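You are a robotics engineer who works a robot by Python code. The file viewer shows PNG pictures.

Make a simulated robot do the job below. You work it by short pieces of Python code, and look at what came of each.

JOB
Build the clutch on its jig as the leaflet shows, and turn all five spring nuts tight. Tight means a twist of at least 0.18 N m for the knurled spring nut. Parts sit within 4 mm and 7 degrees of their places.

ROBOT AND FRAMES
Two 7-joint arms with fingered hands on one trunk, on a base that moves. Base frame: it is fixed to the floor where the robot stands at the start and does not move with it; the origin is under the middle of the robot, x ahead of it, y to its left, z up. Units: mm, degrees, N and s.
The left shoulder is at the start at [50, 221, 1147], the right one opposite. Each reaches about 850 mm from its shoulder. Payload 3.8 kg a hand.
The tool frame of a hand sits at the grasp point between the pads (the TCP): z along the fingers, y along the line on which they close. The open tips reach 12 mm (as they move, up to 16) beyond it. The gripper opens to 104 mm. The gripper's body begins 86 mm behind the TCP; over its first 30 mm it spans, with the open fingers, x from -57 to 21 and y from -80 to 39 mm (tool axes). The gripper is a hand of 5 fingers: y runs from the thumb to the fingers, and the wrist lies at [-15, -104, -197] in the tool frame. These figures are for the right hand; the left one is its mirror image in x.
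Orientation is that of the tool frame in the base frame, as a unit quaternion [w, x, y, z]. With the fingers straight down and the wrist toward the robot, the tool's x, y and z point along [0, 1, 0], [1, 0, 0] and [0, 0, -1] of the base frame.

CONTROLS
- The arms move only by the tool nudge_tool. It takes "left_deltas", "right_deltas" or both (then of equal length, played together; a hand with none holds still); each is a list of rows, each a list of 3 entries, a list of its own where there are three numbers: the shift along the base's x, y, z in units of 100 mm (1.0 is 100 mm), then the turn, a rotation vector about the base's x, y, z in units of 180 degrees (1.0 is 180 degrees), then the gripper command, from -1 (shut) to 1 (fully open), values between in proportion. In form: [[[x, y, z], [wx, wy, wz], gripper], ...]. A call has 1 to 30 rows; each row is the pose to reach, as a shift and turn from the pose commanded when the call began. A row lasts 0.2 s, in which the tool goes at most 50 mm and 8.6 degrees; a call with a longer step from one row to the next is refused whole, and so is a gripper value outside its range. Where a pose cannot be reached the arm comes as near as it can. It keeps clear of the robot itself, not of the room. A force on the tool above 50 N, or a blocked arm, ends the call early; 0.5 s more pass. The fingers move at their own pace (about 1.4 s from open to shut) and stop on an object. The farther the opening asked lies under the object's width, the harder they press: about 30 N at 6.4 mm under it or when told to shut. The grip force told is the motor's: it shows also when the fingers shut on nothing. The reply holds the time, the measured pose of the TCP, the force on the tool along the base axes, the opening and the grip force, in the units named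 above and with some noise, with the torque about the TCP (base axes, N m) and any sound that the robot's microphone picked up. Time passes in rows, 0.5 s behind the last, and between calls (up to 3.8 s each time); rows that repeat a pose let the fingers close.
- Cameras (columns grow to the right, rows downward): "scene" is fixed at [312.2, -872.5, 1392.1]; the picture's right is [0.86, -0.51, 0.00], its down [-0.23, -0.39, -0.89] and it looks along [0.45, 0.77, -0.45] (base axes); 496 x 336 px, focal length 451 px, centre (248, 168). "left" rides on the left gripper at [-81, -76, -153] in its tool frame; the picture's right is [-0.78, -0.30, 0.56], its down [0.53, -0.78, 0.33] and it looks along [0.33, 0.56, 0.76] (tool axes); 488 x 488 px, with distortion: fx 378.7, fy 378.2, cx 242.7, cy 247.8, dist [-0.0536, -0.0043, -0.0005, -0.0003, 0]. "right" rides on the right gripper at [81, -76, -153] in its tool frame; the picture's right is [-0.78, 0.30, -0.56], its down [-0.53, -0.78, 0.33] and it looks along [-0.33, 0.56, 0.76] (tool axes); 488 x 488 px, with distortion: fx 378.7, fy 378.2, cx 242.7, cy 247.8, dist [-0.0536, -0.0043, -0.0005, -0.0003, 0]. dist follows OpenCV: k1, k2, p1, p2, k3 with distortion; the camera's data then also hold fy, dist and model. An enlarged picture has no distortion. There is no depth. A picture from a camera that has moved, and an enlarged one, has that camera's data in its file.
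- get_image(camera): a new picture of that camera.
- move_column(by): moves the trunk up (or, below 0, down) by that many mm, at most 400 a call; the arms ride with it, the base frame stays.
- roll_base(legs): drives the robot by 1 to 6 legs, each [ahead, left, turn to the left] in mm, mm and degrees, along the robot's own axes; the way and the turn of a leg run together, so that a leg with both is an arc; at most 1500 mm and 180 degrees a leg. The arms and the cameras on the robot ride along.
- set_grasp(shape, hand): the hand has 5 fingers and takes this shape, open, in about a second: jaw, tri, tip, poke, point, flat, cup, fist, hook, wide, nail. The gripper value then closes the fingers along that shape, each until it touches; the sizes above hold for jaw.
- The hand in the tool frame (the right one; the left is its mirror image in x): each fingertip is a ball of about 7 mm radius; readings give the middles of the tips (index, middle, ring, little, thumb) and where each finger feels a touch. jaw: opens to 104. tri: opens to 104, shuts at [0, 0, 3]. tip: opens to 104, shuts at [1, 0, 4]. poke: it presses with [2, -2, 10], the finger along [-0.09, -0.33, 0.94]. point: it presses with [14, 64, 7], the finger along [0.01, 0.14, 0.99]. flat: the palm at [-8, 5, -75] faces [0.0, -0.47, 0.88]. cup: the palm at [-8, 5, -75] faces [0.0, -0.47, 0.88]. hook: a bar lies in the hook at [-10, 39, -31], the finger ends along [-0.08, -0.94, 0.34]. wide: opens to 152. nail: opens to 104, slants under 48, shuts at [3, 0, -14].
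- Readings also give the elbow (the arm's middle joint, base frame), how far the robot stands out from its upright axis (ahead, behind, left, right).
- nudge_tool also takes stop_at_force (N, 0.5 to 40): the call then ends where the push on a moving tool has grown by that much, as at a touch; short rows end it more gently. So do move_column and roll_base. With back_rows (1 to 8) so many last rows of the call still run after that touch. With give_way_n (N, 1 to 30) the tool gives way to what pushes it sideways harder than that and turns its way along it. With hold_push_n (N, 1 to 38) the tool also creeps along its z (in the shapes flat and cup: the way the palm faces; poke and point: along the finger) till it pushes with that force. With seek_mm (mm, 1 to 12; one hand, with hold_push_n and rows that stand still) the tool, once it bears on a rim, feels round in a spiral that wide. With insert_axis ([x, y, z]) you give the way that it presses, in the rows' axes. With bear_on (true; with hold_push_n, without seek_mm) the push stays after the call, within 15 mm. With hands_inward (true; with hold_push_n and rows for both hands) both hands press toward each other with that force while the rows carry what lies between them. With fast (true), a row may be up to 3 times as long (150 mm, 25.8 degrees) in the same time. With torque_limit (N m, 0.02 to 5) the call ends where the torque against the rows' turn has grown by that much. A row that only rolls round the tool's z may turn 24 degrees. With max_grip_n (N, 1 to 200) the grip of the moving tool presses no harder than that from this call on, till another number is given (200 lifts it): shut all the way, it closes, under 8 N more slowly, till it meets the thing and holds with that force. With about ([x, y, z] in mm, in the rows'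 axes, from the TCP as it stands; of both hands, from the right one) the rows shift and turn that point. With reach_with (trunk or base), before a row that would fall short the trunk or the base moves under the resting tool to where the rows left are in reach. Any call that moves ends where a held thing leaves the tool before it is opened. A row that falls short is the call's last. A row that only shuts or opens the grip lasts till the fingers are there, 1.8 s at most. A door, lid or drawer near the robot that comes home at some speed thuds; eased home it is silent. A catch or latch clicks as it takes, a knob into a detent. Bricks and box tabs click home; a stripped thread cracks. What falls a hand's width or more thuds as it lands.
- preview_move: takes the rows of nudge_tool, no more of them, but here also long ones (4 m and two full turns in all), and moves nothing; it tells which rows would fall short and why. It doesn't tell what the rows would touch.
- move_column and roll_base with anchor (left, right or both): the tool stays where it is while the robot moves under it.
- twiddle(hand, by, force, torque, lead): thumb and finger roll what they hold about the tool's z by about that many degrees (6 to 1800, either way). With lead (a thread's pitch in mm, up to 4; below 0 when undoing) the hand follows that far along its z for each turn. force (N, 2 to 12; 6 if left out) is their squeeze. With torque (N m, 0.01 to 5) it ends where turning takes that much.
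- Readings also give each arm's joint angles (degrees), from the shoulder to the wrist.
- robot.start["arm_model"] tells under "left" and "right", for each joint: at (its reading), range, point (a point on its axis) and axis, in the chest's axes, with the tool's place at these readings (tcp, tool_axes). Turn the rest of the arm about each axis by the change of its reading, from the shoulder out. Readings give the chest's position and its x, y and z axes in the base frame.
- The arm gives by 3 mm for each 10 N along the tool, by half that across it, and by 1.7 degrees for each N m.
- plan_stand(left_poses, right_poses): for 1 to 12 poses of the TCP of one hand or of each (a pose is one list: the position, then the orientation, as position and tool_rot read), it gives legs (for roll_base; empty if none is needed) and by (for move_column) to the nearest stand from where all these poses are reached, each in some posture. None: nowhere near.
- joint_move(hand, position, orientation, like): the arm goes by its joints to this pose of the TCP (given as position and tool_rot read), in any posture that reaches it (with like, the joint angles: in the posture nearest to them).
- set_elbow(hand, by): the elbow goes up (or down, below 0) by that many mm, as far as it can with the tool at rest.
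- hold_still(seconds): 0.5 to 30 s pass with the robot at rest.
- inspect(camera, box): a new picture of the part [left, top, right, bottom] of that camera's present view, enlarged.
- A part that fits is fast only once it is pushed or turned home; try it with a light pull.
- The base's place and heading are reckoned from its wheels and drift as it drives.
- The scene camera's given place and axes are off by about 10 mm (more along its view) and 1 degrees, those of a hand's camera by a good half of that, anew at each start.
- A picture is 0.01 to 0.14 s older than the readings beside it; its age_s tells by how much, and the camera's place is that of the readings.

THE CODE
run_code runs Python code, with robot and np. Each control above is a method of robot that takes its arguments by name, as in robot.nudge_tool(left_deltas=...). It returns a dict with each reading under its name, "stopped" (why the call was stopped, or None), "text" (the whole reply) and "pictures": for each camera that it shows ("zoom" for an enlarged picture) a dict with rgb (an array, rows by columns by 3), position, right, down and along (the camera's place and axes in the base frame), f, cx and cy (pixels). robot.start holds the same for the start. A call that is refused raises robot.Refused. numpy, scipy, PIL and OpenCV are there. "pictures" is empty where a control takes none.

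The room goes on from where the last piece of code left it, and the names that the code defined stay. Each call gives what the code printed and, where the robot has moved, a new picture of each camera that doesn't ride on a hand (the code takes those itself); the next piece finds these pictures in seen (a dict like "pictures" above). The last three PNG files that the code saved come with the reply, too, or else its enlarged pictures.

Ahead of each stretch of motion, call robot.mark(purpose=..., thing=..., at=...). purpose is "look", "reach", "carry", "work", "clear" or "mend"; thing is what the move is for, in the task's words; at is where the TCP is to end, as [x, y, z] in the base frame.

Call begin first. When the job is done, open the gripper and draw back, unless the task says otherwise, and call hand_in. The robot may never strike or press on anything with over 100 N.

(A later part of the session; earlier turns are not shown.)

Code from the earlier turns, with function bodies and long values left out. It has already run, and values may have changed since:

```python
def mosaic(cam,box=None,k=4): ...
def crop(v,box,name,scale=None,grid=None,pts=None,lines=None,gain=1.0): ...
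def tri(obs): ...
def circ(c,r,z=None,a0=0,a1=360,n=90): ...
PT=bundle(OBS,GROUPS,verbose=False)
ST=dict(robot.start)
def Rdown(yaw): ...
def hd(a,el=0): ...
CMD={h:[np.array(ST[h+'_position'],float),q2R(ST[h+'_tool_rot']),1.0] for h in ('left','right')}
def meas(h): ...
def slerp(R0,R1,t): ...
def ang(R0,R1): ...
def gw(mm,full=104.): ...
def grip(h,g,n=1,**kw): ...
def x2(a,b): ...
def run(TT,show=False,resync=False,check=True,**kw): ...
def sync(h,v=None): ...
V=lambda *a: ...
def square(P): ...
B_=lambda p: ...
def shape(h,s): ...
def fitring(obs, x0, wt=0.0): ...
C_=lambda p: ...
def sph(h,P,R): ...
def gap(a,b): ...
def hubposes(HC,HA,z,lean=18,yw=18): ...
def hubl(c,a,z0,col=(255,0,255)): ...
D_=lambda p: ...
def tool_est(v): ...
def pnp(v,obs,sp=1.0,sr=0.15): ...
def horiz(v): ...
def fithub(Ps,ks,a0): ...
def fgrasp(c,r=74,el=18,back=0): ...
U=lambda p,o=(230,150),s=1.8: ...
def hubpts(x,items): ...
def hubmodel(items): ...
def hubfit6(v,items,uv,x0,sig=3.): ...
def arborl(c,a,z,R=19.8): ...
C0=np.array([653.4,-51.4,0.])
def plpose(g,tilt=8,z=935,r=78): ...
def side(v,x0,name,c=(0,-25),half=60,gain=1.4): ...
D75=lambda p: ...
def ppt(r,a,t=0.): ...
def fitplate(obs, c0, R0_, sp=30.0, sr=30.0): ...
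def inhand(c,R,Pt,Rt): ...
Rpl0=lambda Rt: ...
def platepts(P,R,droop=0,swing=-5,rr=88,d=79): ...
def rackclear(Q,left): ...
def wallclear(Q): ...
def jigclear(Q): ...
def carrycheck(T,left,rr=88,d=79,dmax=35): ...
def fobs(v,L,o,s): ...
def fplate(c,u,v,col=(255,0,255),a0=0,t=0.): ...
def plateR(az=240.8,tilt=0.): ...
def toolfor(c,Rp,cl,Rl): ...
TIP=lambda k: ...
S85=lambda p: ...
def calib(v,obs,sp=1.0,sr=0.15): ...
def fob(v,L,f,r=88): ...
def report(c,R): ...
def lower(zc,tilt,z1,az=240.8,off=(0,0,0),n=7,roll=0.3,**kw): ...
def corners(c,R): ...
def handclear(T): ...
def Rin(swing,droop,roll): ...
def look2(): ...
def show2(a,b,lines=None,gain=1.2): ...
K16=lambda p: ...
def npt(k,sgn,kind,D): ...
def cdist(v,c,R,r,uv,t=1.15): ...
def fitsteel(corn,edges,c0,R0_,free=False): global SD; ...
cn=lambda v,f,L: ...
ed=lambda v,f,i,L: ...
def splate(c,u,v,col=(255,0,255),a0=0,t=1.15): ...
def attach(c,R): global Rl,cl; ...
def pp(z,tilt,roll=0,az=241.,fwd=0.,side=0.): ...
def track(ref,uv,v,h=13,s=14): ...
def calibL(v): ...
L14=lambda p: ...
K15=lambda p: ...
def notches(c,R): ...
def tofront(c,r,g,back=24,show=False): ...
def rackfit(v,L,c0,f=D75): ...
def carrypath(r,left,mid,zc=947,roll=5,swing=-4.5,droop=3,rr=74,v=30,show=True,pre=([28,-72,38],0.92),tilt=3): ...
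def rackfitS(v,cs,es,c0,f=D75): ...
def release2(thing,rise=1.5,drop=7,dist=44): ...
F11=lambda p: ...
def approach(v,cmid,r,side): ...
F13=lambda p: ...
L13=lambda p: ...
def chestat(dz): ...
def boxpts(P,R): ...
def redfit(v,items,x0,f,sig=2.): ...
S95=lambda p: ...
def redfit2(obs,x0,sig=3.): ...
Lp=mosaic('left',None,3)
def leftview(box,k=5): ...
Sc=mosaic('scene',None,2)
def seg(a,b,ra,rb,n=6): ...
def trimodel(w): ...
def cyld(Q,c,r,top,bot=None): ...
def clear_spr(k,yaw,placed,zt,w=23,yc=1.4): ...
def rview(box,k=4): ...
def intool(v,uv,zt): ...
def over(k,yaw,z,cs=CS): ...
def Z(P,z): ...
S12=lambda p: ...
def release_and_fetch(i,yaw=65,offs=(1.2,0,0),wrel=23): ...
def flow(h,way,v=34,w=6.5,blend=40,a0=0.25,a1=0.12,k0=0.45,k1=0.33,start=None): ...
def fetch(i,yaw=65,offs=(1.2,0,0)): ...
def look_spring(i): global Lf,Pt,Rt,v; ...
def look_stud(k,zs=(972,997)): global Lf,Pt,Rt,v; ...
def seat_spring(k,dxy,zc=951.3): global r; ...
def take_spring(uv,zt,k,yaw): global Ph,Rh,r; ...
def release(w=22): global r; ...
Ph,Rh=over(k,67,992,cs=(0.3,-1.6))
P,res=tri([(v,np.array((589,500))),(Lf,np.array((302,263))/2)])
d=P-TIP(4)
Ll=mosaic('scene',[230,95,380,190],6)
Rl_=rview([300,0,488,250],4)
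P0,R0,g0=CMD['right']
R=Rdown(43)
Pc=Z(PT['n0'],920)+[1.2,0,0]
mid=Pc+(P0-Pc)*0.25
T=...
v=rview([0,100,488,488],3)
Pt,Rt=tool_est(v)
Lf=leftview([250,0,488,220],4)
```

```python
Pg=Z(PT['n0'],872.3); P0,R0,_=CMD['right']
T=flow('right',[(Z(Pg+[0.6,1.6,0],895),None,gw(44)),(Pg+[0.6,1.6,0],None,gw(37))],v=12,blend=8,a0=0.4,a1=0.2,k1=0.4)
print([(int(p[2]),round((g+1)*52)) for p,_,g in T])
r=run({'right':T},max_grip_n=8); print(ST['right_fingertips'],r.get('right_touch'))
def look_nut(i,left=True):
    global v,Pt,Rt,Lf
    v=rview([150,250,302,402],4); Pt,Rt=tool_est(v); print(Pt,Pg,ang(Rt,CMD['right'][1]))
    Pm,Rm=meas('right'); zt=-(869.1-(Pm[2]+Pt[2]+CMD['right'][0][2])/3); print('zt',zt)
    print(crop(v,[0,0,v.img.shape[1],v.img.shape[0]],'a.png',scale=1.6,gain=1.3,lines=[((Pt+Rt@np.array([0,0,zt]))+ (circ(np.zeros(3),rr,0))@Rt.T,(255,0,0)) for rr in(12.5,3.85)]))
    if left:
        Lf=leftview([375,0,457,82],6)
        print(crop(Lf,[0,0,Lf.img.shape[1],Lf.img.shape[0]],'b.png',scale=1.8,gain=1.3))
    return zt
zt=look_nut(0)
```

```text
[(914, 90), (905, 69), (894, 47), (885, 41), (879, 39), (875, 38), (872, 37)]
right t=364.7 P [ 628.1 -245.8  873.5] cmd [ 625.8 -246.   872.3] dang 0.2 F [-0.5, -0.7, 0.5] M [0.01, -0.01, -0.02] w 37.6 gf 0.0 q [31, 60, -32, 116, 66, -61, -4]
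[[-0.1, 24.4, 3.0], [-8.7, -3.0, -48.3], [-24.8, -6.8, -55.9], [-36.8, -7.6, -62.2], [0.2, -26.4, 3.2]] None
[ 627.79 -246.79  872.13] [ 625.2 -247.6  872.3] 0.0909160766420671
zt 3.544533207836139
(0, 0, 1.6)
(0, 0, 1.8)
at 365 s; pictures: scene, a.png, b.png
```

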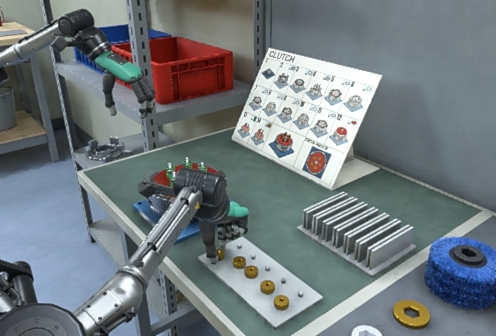

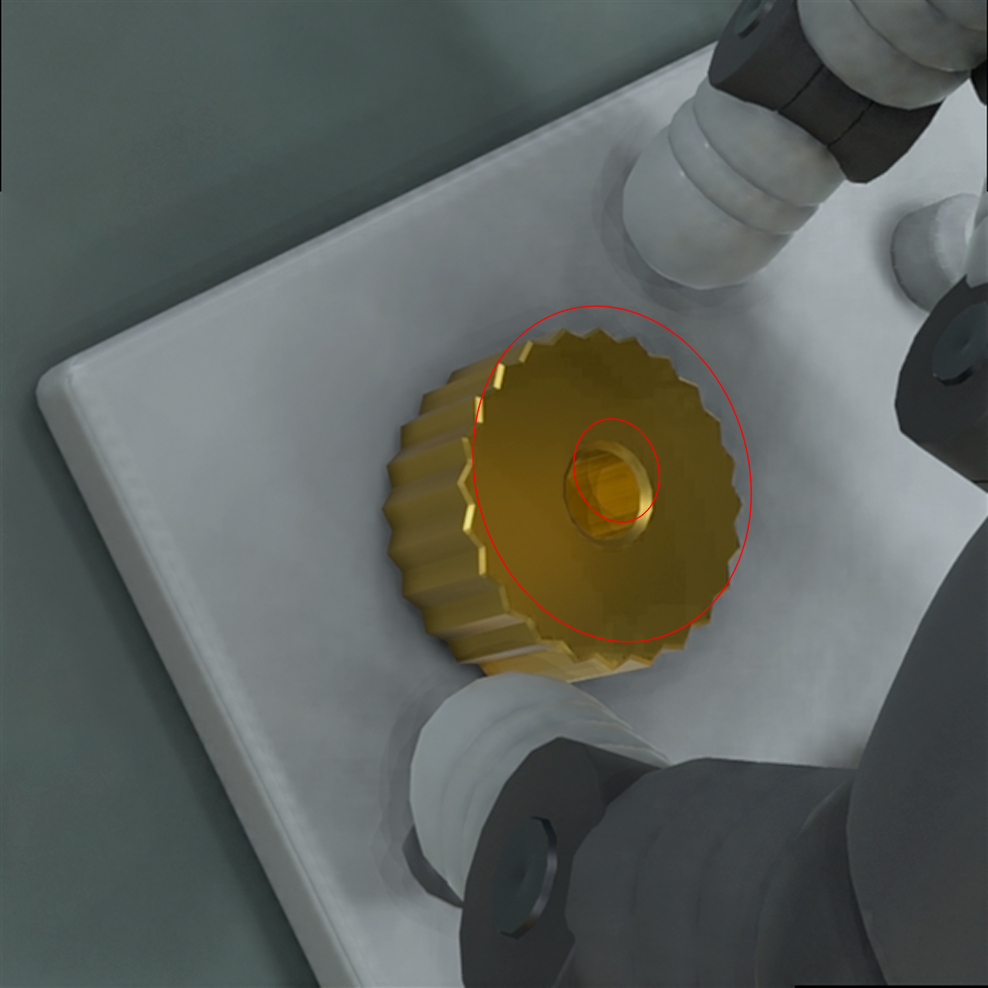

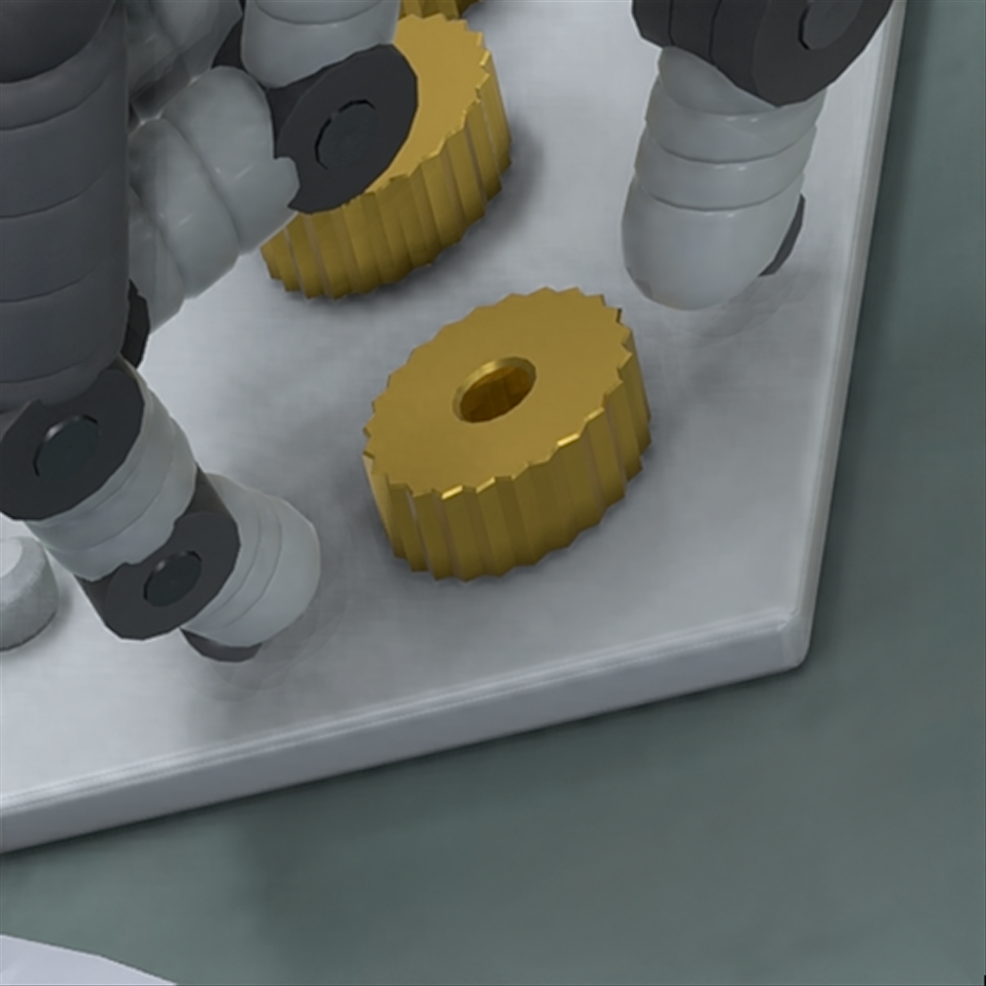

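```python
Rv=lambda p:np.array(p,float)/1.6
Lv=lambda p:np.array(p,float)/1.8
N,res=tri([(v,Rv((609,494))),(Lf,Lv((495,390)))]); print('nut top',N,res,Rt.T@(N-Pt))
B,res=tri([(v,Rv((701,211))),(Lf,Lv((252,570)))]); print('index ball',B,res,Rt.T@(B-Pt))
print(crop(v,[0,0,v.img.shape[1],v.img.shape[0]],'a.png',scale=1.6,gain=1.3,lines=[(circ(N,12.7,z),(255,0,0)) for z in(N[2],N[2]-10,N[2]-12)],pts=[Pt+Rt@np.array(t) for t in ST['right_fingertips']]))
print(crop(Lf,[0,0,Lf.img.shape[1],Lf.img.shape[0]],'b.png',scale=1.8,gain=1.3,lines=[(circ(N,12.7,z),(255,0,0)) for z in(N[2],N[2]-10,N[2]-12)],pts=[Pt+Rt@np.array(t) for t in ST['right_fingertips']]))
c=Sc.proj(CMD['right'][0])/2
Sf=mosaic('scene',[int(c[0]-40),int(c[1]-32),int(c[0]+40),int(c[1]+23)],6)
print(crop(Sf,[0,0,Sf.img.shape[1],Sf.img.shape[0]],'c.png',scale=2,gain=1.3))
```

```text
nut top [ 626.34 -248.21  868.68] [0.04 0.04] [-0.05 -2.02  3.46]
index ball [ 645.85 -230.87  867.73] [0.44 0.44] [-0.67 24.07  4.37]
(0, 0, 1.6)
(0, 0, 1.8)
(0, 0, 2)
at 365 s; pictures: a.png, b.png, c.png
```

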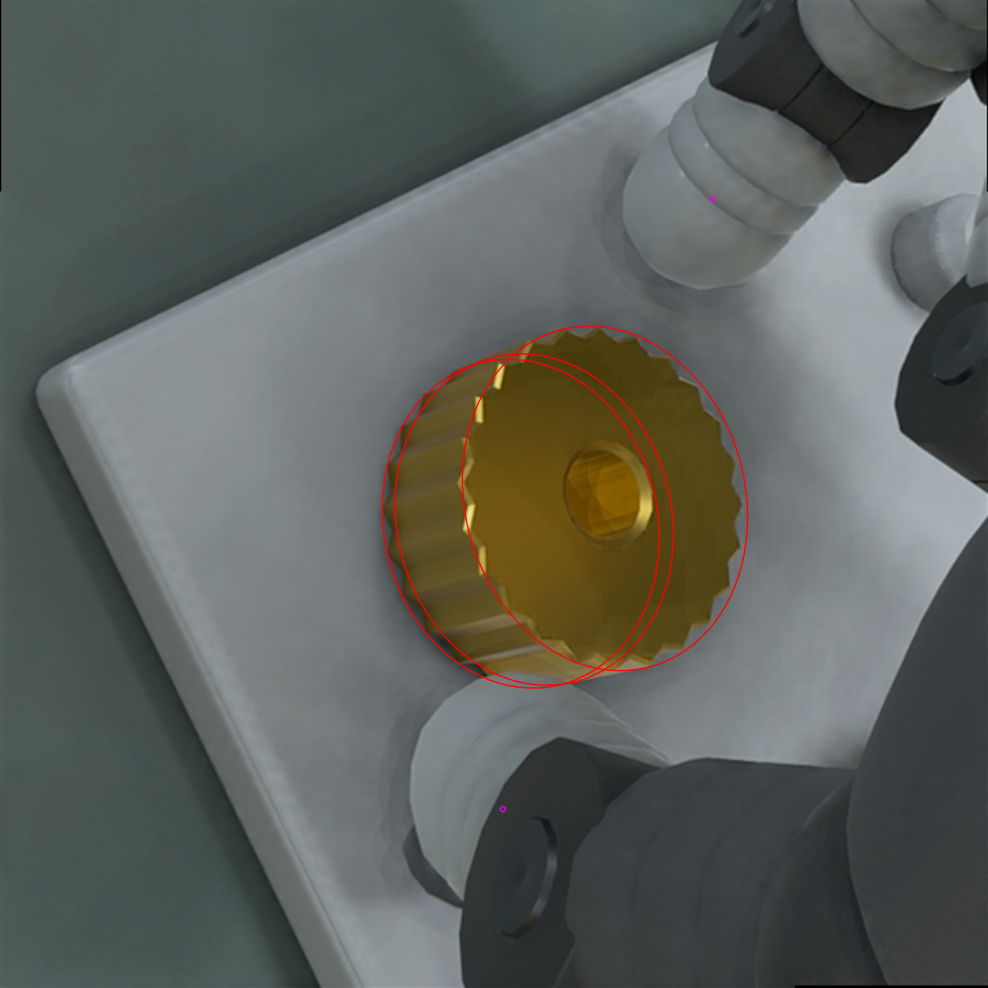

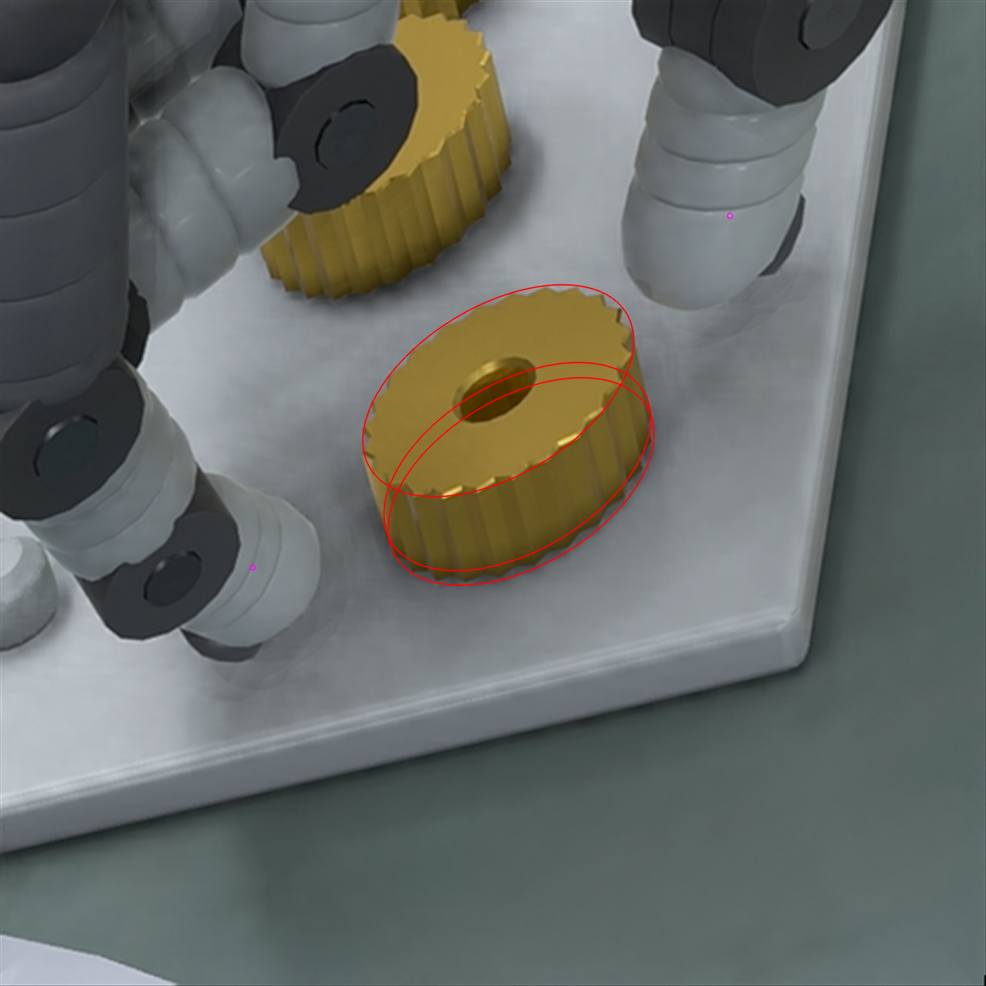

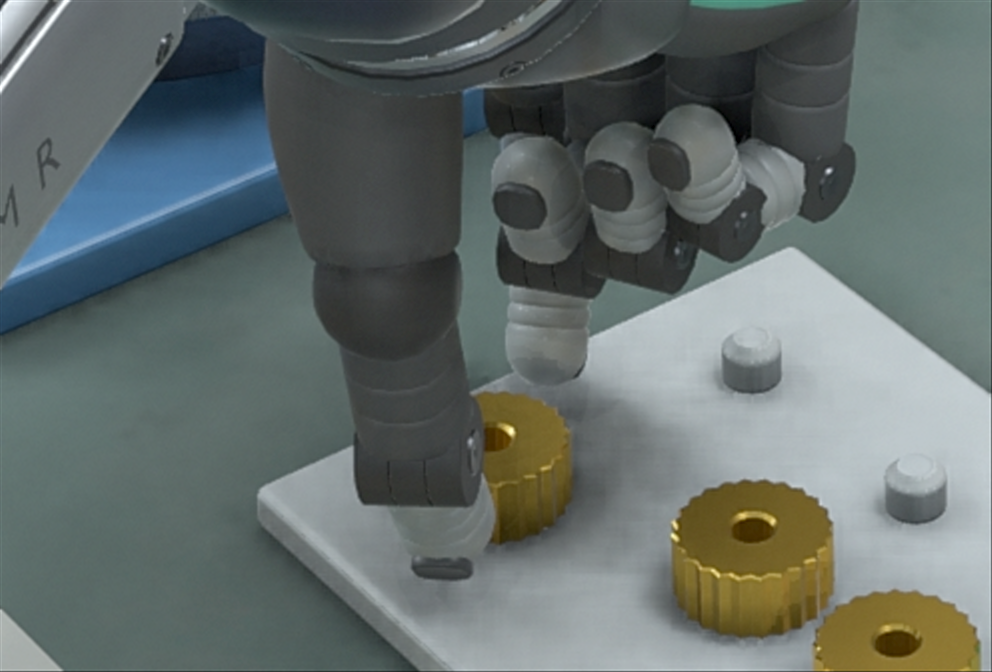

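```python
P0,R0,g0=CMD['right']; P1=P0-1.3*hd(43)
T=[(Z(P0+(P1-P0)*min(1,(j+1)/2),P0[2]-1.1*(j+1)),R0,g0) for j in range(6)]
r=run({'right':T},stop_at_force=2,max_grip_n=8); print(ST['right_fingertips'],r.get('right_touch'))
zt=look_nut(0)
```

```text
> right_touch: [[0.7, 12.1, 2.0], -, -, -, [0.6, -13.2, 1.9]]
  > stopped in row 6 (right hand): the force on the tool changed by as much as was asked; the commanded pose now lies on the row's line, as far along as the tool got
STOPPED: stopped in row 6 (right hand): the force on the tool changed by as much as was asked; the commanded pose now lies on the row's line, as far along as the tool got
right t=366.3 P [ 626.5 -247.9  869.3] cmd [ 626.5 -247.9  869.3] dang 0.0 F [0.8, -0.3, 0.6] M [0.01, 0.03, -0.02] w 33.1 gf 7.8 q [30, 60, -32, 116, 66, -60, -4]
[[2.0, 17.4, 1.7], [-8.9, -3.9, -49.5], [-24.3, -7.3, -58.6], [-35.7, -7.9, -64.5], [1.1, -19.3, 1.9]] [[0.7, 12.1, 2.0], None, None, None, [0.6, -13.2, 1.9]]
[ 626.07 -245.51  867.72] [ 625.2 -247.6  872.3] 0.11230513253012546
zt -0.32660189902526326
(0, 0, 1.6)
(0, 0, 1.8)
at 366 s; pictures: scene, a.png, b.png
```

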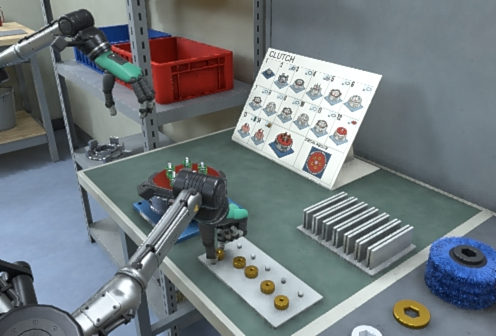

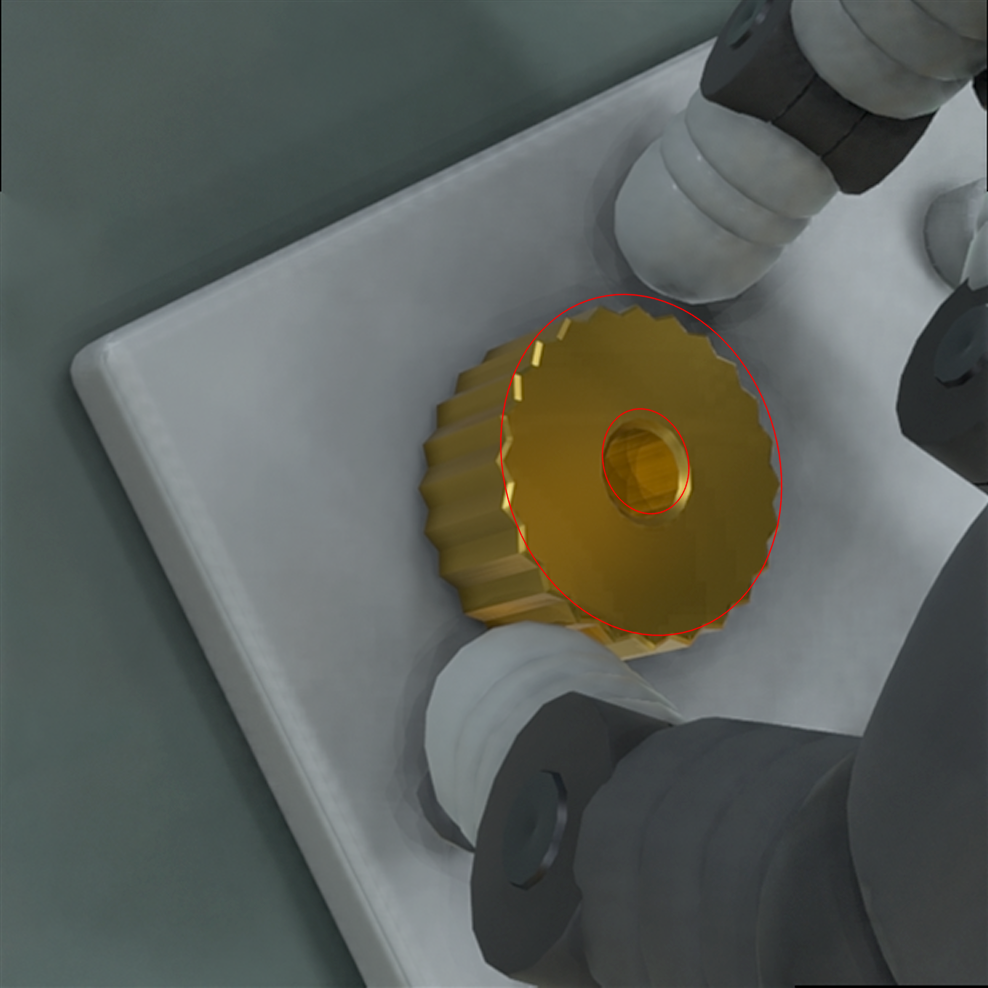

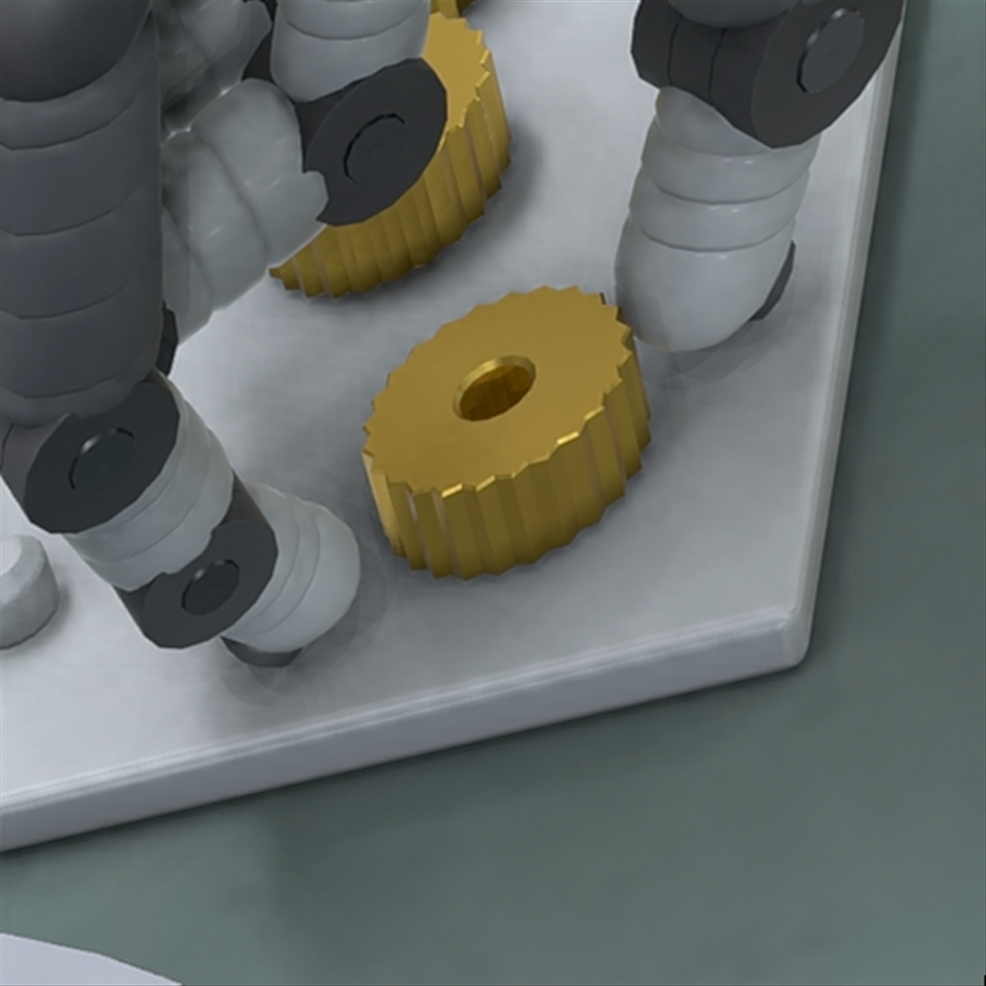

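```python
print(r['text'])
rr=robot.get_image(camera='right'); print(rr['text']); print({k:v_ for k,v_ in rr.items() if k not in('pictures','text')})
B,res=tri([(v,Rv((697,222))),(Lf,Lv((290,578)))]); print('index ball',B,res,Rt.T@(B-Pt))
N,res=tri([(v,Rv((647,470))),(Lf,Lv((495,388)))]); print('nut top',N,res,Rt.T@(N-Pt))
zt=look_nut(0)
```

```text
clock: 366.3
left_position: [590.0, 121.5, 1050.9]
left_tool_rot: [0.001, 0.923, 0.384, 0.002]
left_force: [0.4, 0.1, -0.1]
left_moment: [0.01, 0.02, -0.01]
left_width: 60.0
left_grasp_force: 0.0
left_shape: wide
left_fingertips: [[-6.1, 37.5, 3.5], [11.4, 36.7, 3.1], [26.3, 37.9, -0.4], [43.3, 39.5, -12.3], [0.4, -38.1, 3.0]]
left_joint angles: [63.9, 67.6, -40.6, 126.6, 85.6, -75.3, 8.6]
left_elbow: [323.9, 434.2, 1125.7]
right_position: [626.5, -247.9, 869.3]
right_tool_rot: [-0.001, 0.399, 0.917, 0.001]
right_force: [0.8, -0.3, 0.6]
right_moment: [0.01, 0.03, -0.02]
right_width: 33.1
right_grasp_force: 7.8
right_shape: tip
right_fingertips: [[2.0, 17.4, 1.7], [-8.9, -3.9, -49.5], [-24.3, -7.3, -58.6], [-35.7, -7.9, -64.5], [1.1, -19.3, 1.9]]
right_touch: [[0.7, 12.1, 2.0], -, -, -, [0.6, -13.2, 1.9]]
right_joint angles: [30.1, 59.9, -32.3, 116.5, 65.7, -60.5, -4.2]
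right_elbow: [289.4, -516.1, 1038.4]
right joints allow a turn about the tool's z of: [90.0, -180.0]
trunk travel left (down, up): [-251.0, 206.0]
robot x, y, heading: [158.4, -51.8, 0.4]
stands out: [525.0, 352.0, 560.0, 545.0]
chest position: [162.6, -50.3, 1178.2]
chest axes: [[0.9937, 0.0029, -0.1124], [-0.0029, 1.0, 0.0], [0.1124, 0.0004, 0.9937]]
stopped in row 6 (right hand): the force on the tool changed by as much as was asked; the commanded pose now lies on the row's line, as far along as the tool got
taken
{'stopped': None, 'taken': ''}
index ball [ 641.9  -230.48  865.83] [0.9 0.9] [ 0.19 21.83  1.92]
nut top [ 624.99 -246.18  870.34] [0.65 0.65] [ 0.24 -1.25 -2.62]
[ 626.07 -245.51  867.72] [ 625.2 -247.6  872.3] 0.11230513253012546
zt -0.32660189902526326
(0, 0, 1.6)
(0, 0, 1.8)
at 366 s; pictures: a.png, b.png
```

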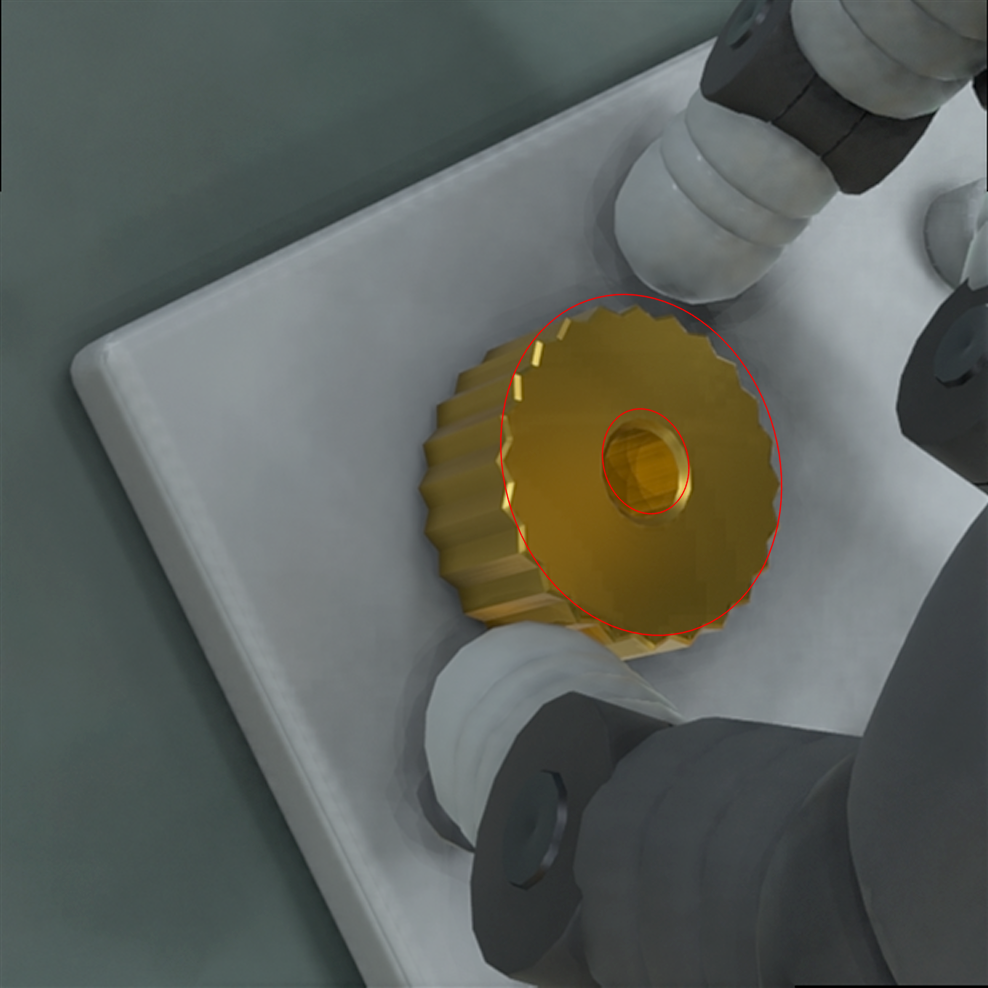

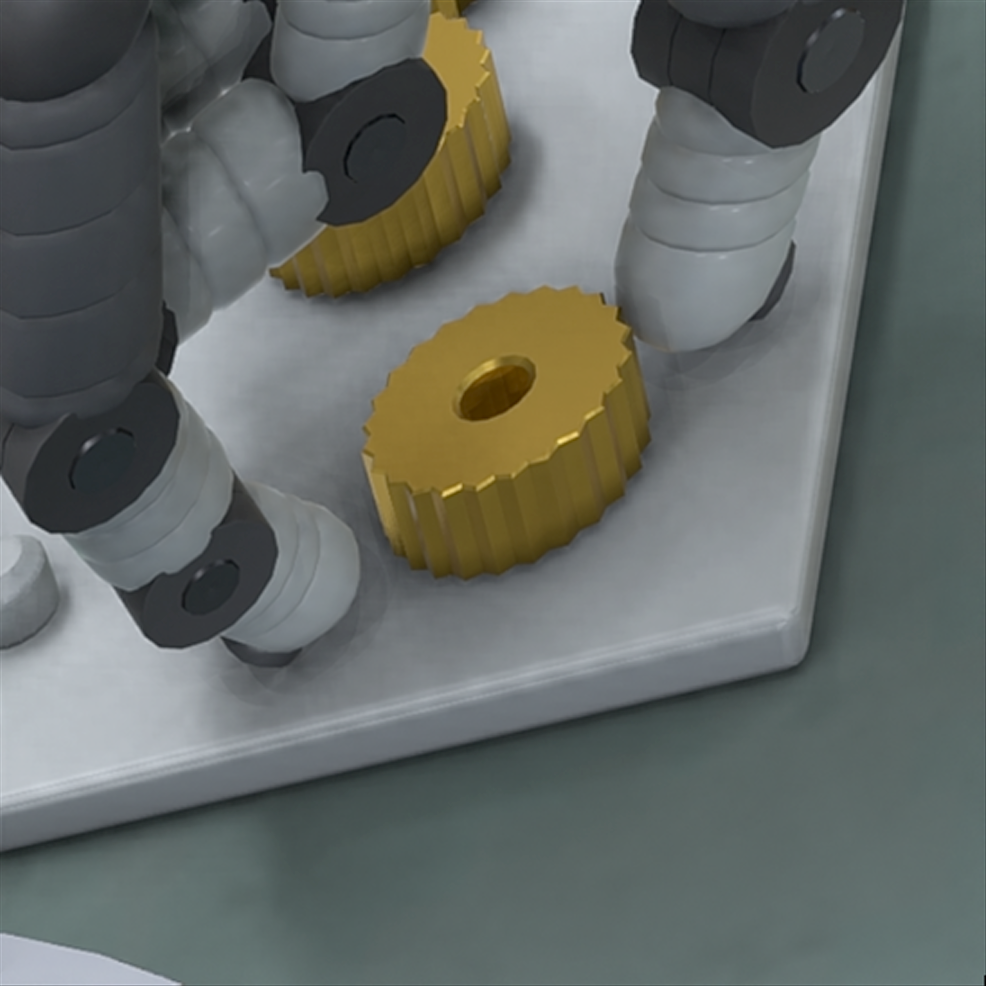

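```python
r=grip('right',-1,2,max_grip_n=8); print(ST['right_fingertips'],r.get('right_touch'))
zt=look_nut(0)
```

```text
> right_mean force: [-0.36, 0.0, 0.83]
  > right_touch: [[1.2, 12.0, 3.8], -, -, -, [-0.2, -13.1, 2.9]]
right t=367.8 P [ 625.2 -247.2  870.1] cmd [ 626.5 -247.9  869.3] dang 0.1 F [-1.5, 0.2, 3.4] M [-0.03, 0.02, -0.01] w 24.2 gf 8.5 q [30, 60, -32, 116, 66, -60, -4]
[[1.3, 17.3, 3.1], [-8.6, -2.8, -57.6], [-24.5, -5.3, -65.0], [-37.5, -5.4, -71.6], [-0.2, -18.5, 2.7]] [[1.2, 12.0, 3.8], None, None, None, [-0.2, -13.1, 2.9]]
[ 625.08 -247.92  869.19] [ 625.2 -247.6  872.3] 0.18103688341381094
zt 0.4299651143680876
(0, 0, 1.6)
(0, 0, 1.8)
at 368 s; pictures: scene, a.png, b.png
```

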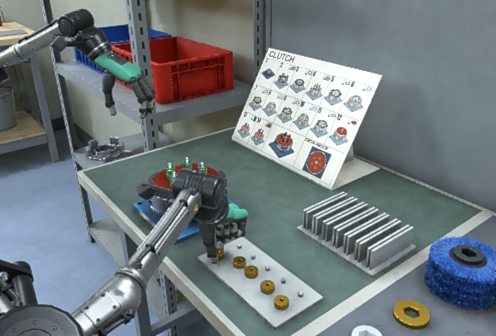

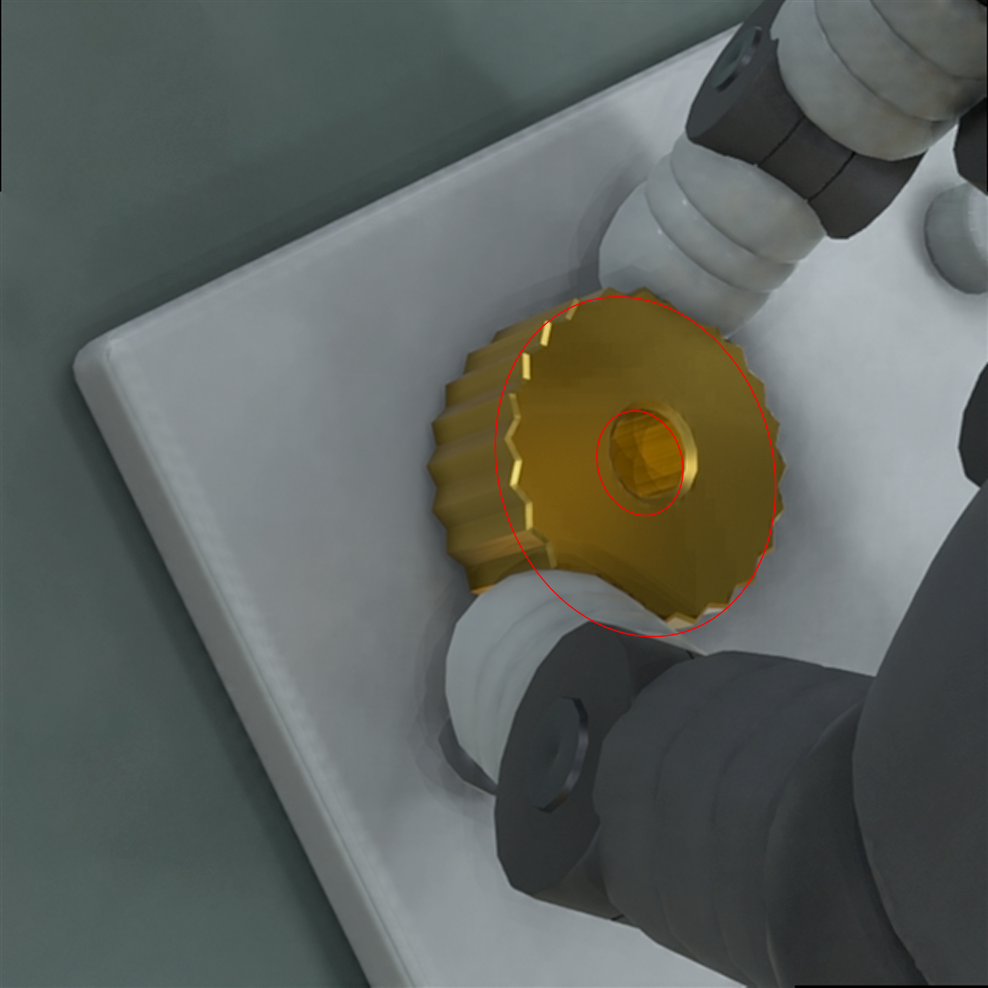

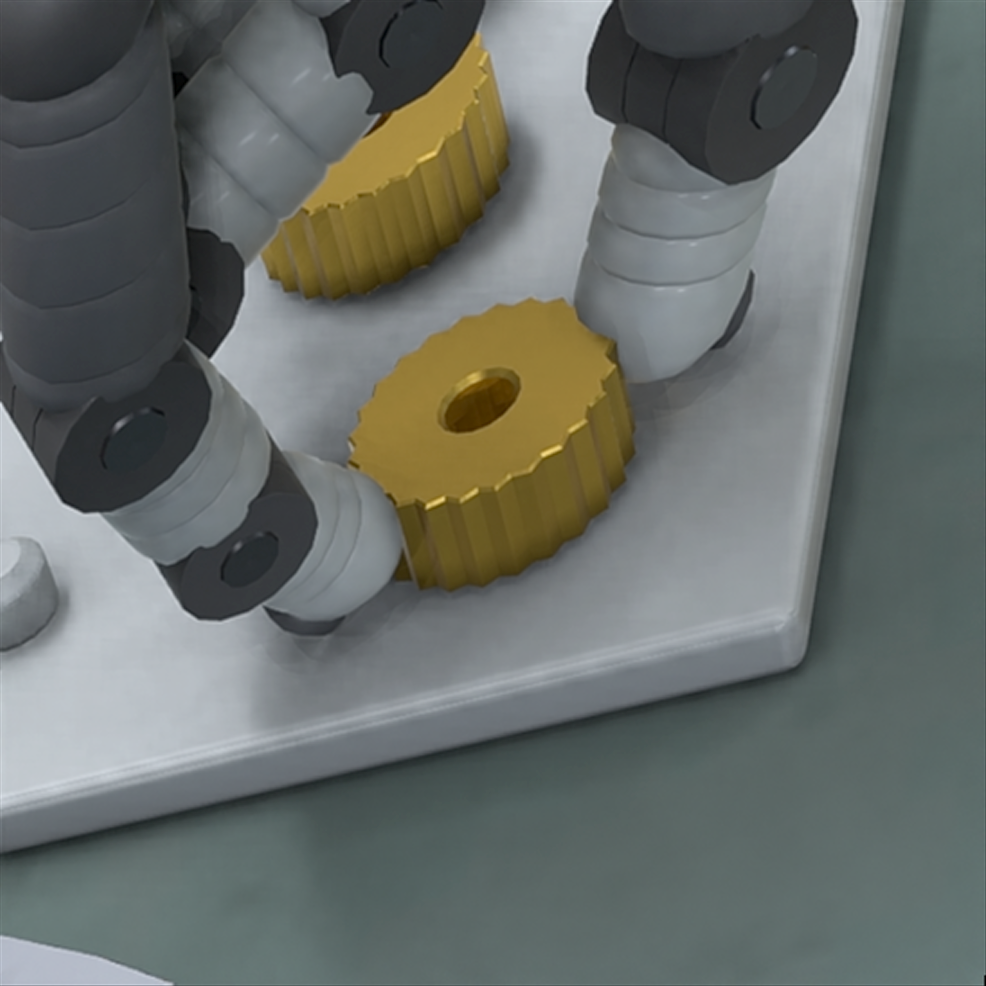

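```python
def carry_nut(k,yaw,cs=(0.4,-0.5),zh=984):
    global r,Ph,Rh
    Ph,Rh=over(k,yaw,zh,cs=cs)
    robot.mark(purpose='carry',thing='spring nut',at=[float(Ph[0]),float(Ph[1]),979.])
    P0,R0,_=CMD['right']; u=(Ph-P0); u[2]=0; D=np.linalg.norm(u); u/=D
    T=flow('right',[(Z(P0,915),None,None),(Z(P0+u*max(55,D*0.3),1000),slerp(R0,Rh,0.3),None),(Z(Ph-u*10,1001),slerp(R0,Rh,0.97),None),(Ph,Rh,None)],v=30,w=6,blend=[25,45,10],a0=0.15,a1=0.14,k1=0.45)
    print([(int(np.hypot(*(p[:2]-C0[:2]))),int(p[2])) for p,_,_ in T])
    r=run({'right':T+[T[-1]]}); print(ST['right_fingertips'],r.get('right_touch'))
    look_nutstud(k,(zh,zh-12))
def look_nutstud(k,zs=(984,972)):
    global v,Pt,Rt,Lf
    v=rview([110,200,350,440],4); Pt,Rt=tool_est(v); print(Pt,Ph,ang(Rt,Rh))
    print(crop(v,[0,0,v.img.shape[1],v.img.shape[0]],'a.png',scale=1.0,gain=1.2,pts=[TIP(j) for j in range(5)]))
    c=Lp.proj(Z(TIP(k),965))/3-[Lp.cx/3-242.7,Lp.cy/3-247.8]
    Lf=leftview([int(c[0]-40),int(c[1]-40),int(c[0]+40),int(c[1]+40)],6)
    print(crop(Lf,[0,0,Lf.img.shape[1],Lf.img.shape[0]],'b.png',scale=2,gain=1.3,pts=[TIP(j) for j in range(5)],lines=[(circ(TIP(k),12.5,z),(255,0,0)) for z in zs]+[(circ(TIP(k),3.85,zs[0]),(255,0,0))]))
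# clean reference of the stud tips in the left camera
LT=leftview([255,90,365,200],6)
print(crop(LT,[0,0,LT.img.shape[1],LT.img.shape[0]],'c.png',scale=1.5,gain=1.1,pts=[TIP(j) for j in range(5)]))
carry_nut(1,43)
```

```text
(0, 0, 1.5)
[(198, 874), (198, 882), (198, 895), (194, 914), (180, 937), (163, 959), (144, 980), (120, 994), (93, 1000), (66, 1000), (41, 1000), (26, 1000), (27, 1000), (33, 994), (35, 988), (37, 984)]
  > right_touch: [[0.5, 12.7, 3.9], -, -, -, [1.2, -12.2, 2.5]]
right t=371.7 P [627.9 -21.8 983.3] cmd [628.12 -23.56 984.  ] dang 0.2 F [0.6, 0.6, -0.2] M [0.0, 0.01, -0.04] w 23.3 gf 8.4 q [61, 24, -51, 112, 49, -86, 23]
[[-0.1, 17.7, 4.1], [-8.6, -2.8, -57.6], [-25.5, -4.1, -64.7], [-37.1, -6.1, -71.4], [1.1, -17.9, 3.6]] [[0.5, 12.7, 3.9], None, None, None, [1.2, -12.2, 2.5]]
[626.82 -23.34 983.03] [628.12 -23.56 984.  ] 0.09263222813508105
(0, 0, 1.0)
(0, 0, 2)
at 372 s; pictures: scene, c.png, a.png, b.png
```

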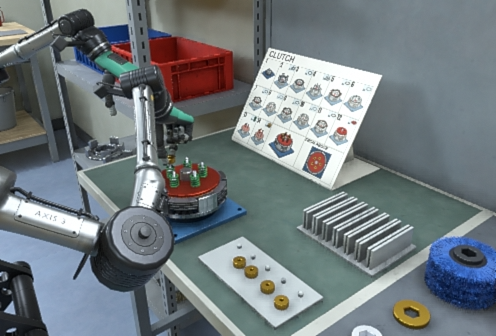

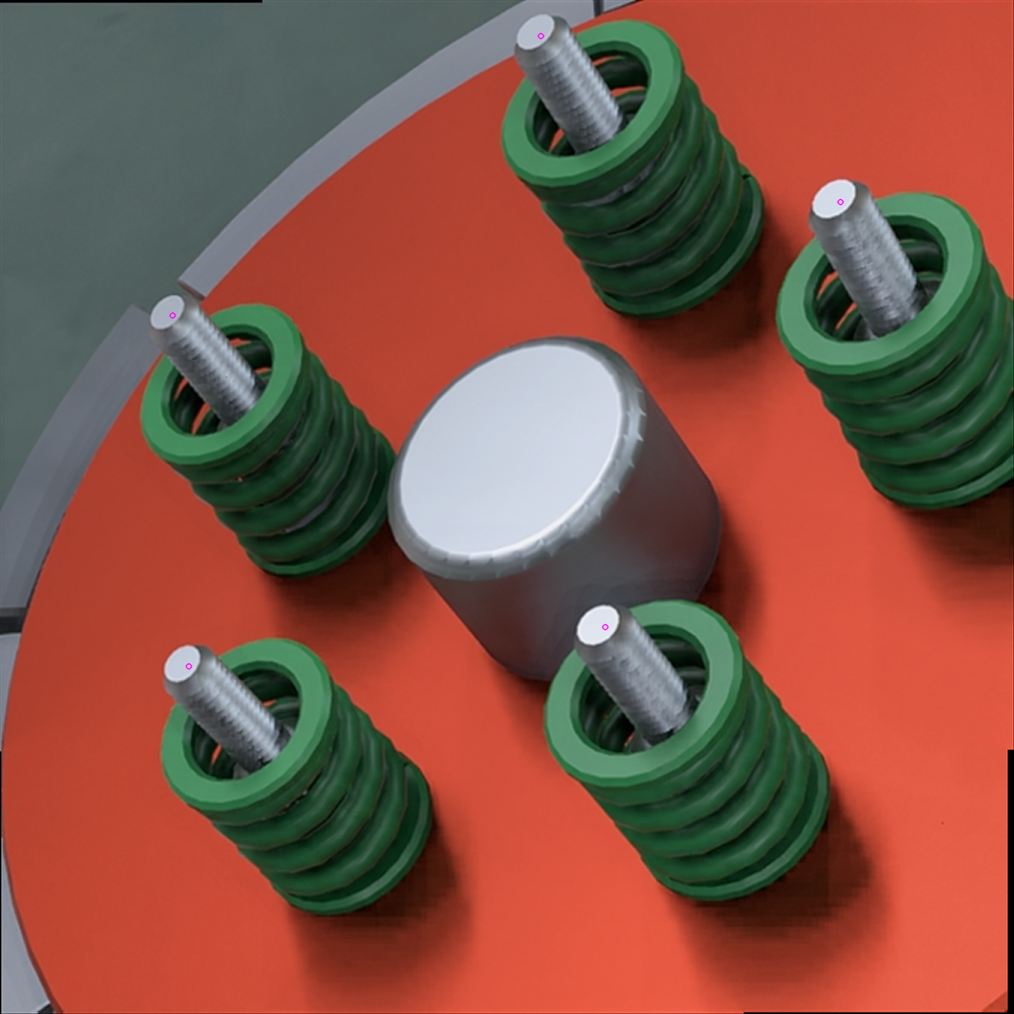

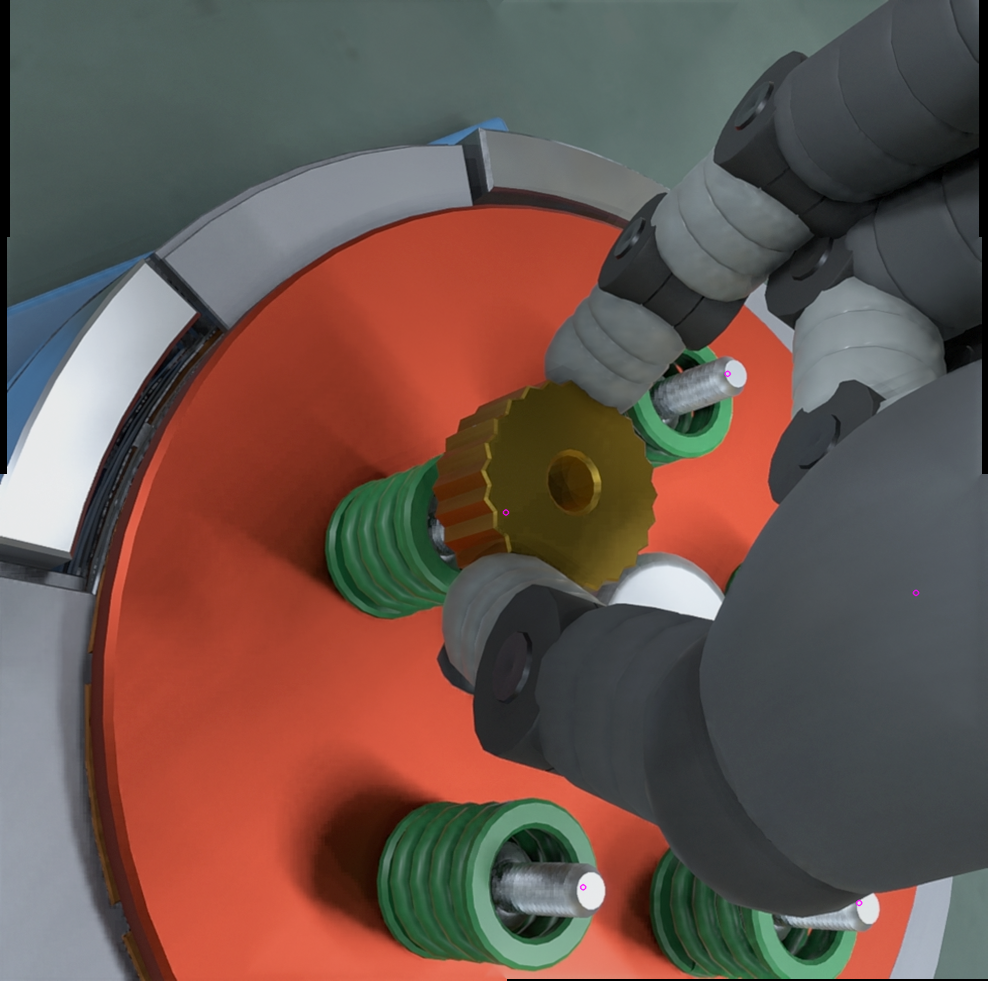

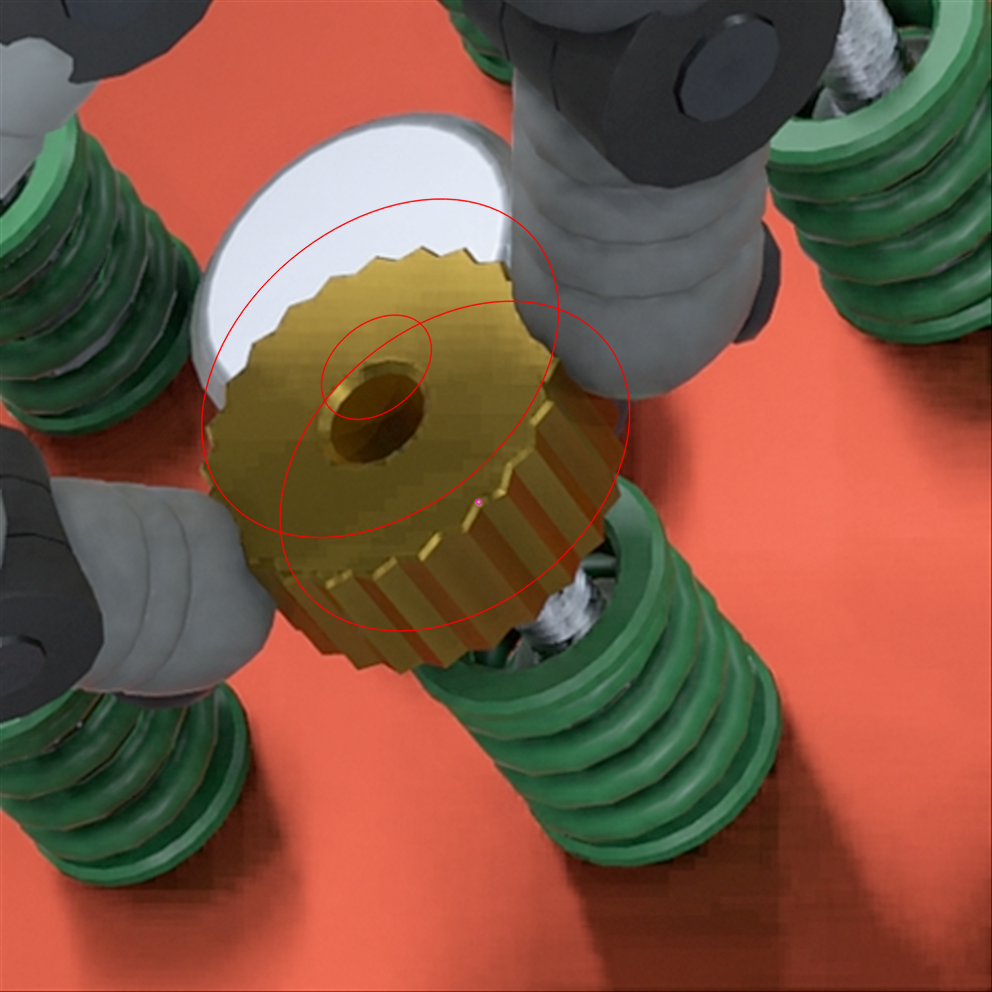

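```python
calib(LT,[(TIP(j),np.array(p)/1.5) for j,p in enumerate([(182,664),(598,625),(833,199),(535,33),(168,313)])],sp=1.0,sr=0.1)
DL=LT.d.copy(); Lf.d=DL.copy()
for j,p in enumerate([(656-409,0)]): pass
calib(v,[(TIP(0),np.array((736,374))),(TIP(2),np.array((591,891))),(TIP(3),np.array((867,909)))],sp=1.5,sr=0.15)
N,res=tri([(v,np.array((575,482))),(Lf,np.array((374,414))/2)]); print(N-TIP(1),N[2],res, tool_est(v)[0])
def nutlines(N,R=np.eye(3),col=(255,0,0)):
    return [(N+(circ(np.zeros(3),rr,z))@R.T,col) for rr,z in((12.6,0),(12.6,-11.7),(3.85,0))]
print(crop(v,[400,350,700,620],'a.png',scale=3.3,gain=1.5,lines=nutlines(N),pts=[TIP(1)]))
print(crop(Lf,[80,100,340,360],'b.png',scale=3.8,gain=1.4,lines=nutlines(N),pts=[TIP(1)]))
```

```text
cam [-0.83 -0.66 -0.57 -0.03  0.04  0.04] [0.15 0.09 0.02 0.09 0.11]
cam [ 0.1   0.28 -1.61 -0.04  0.02  0.16] [0.08 0.11 0.19]
[ 1.    1.32 12.95] 980.249686379071 [0.18 0.18] [626.9  -22.87 981.4 ]
(400, 350, 3.3)
(80, 100, 3.8)
at 372 s; pictures: a.png, b.png
```

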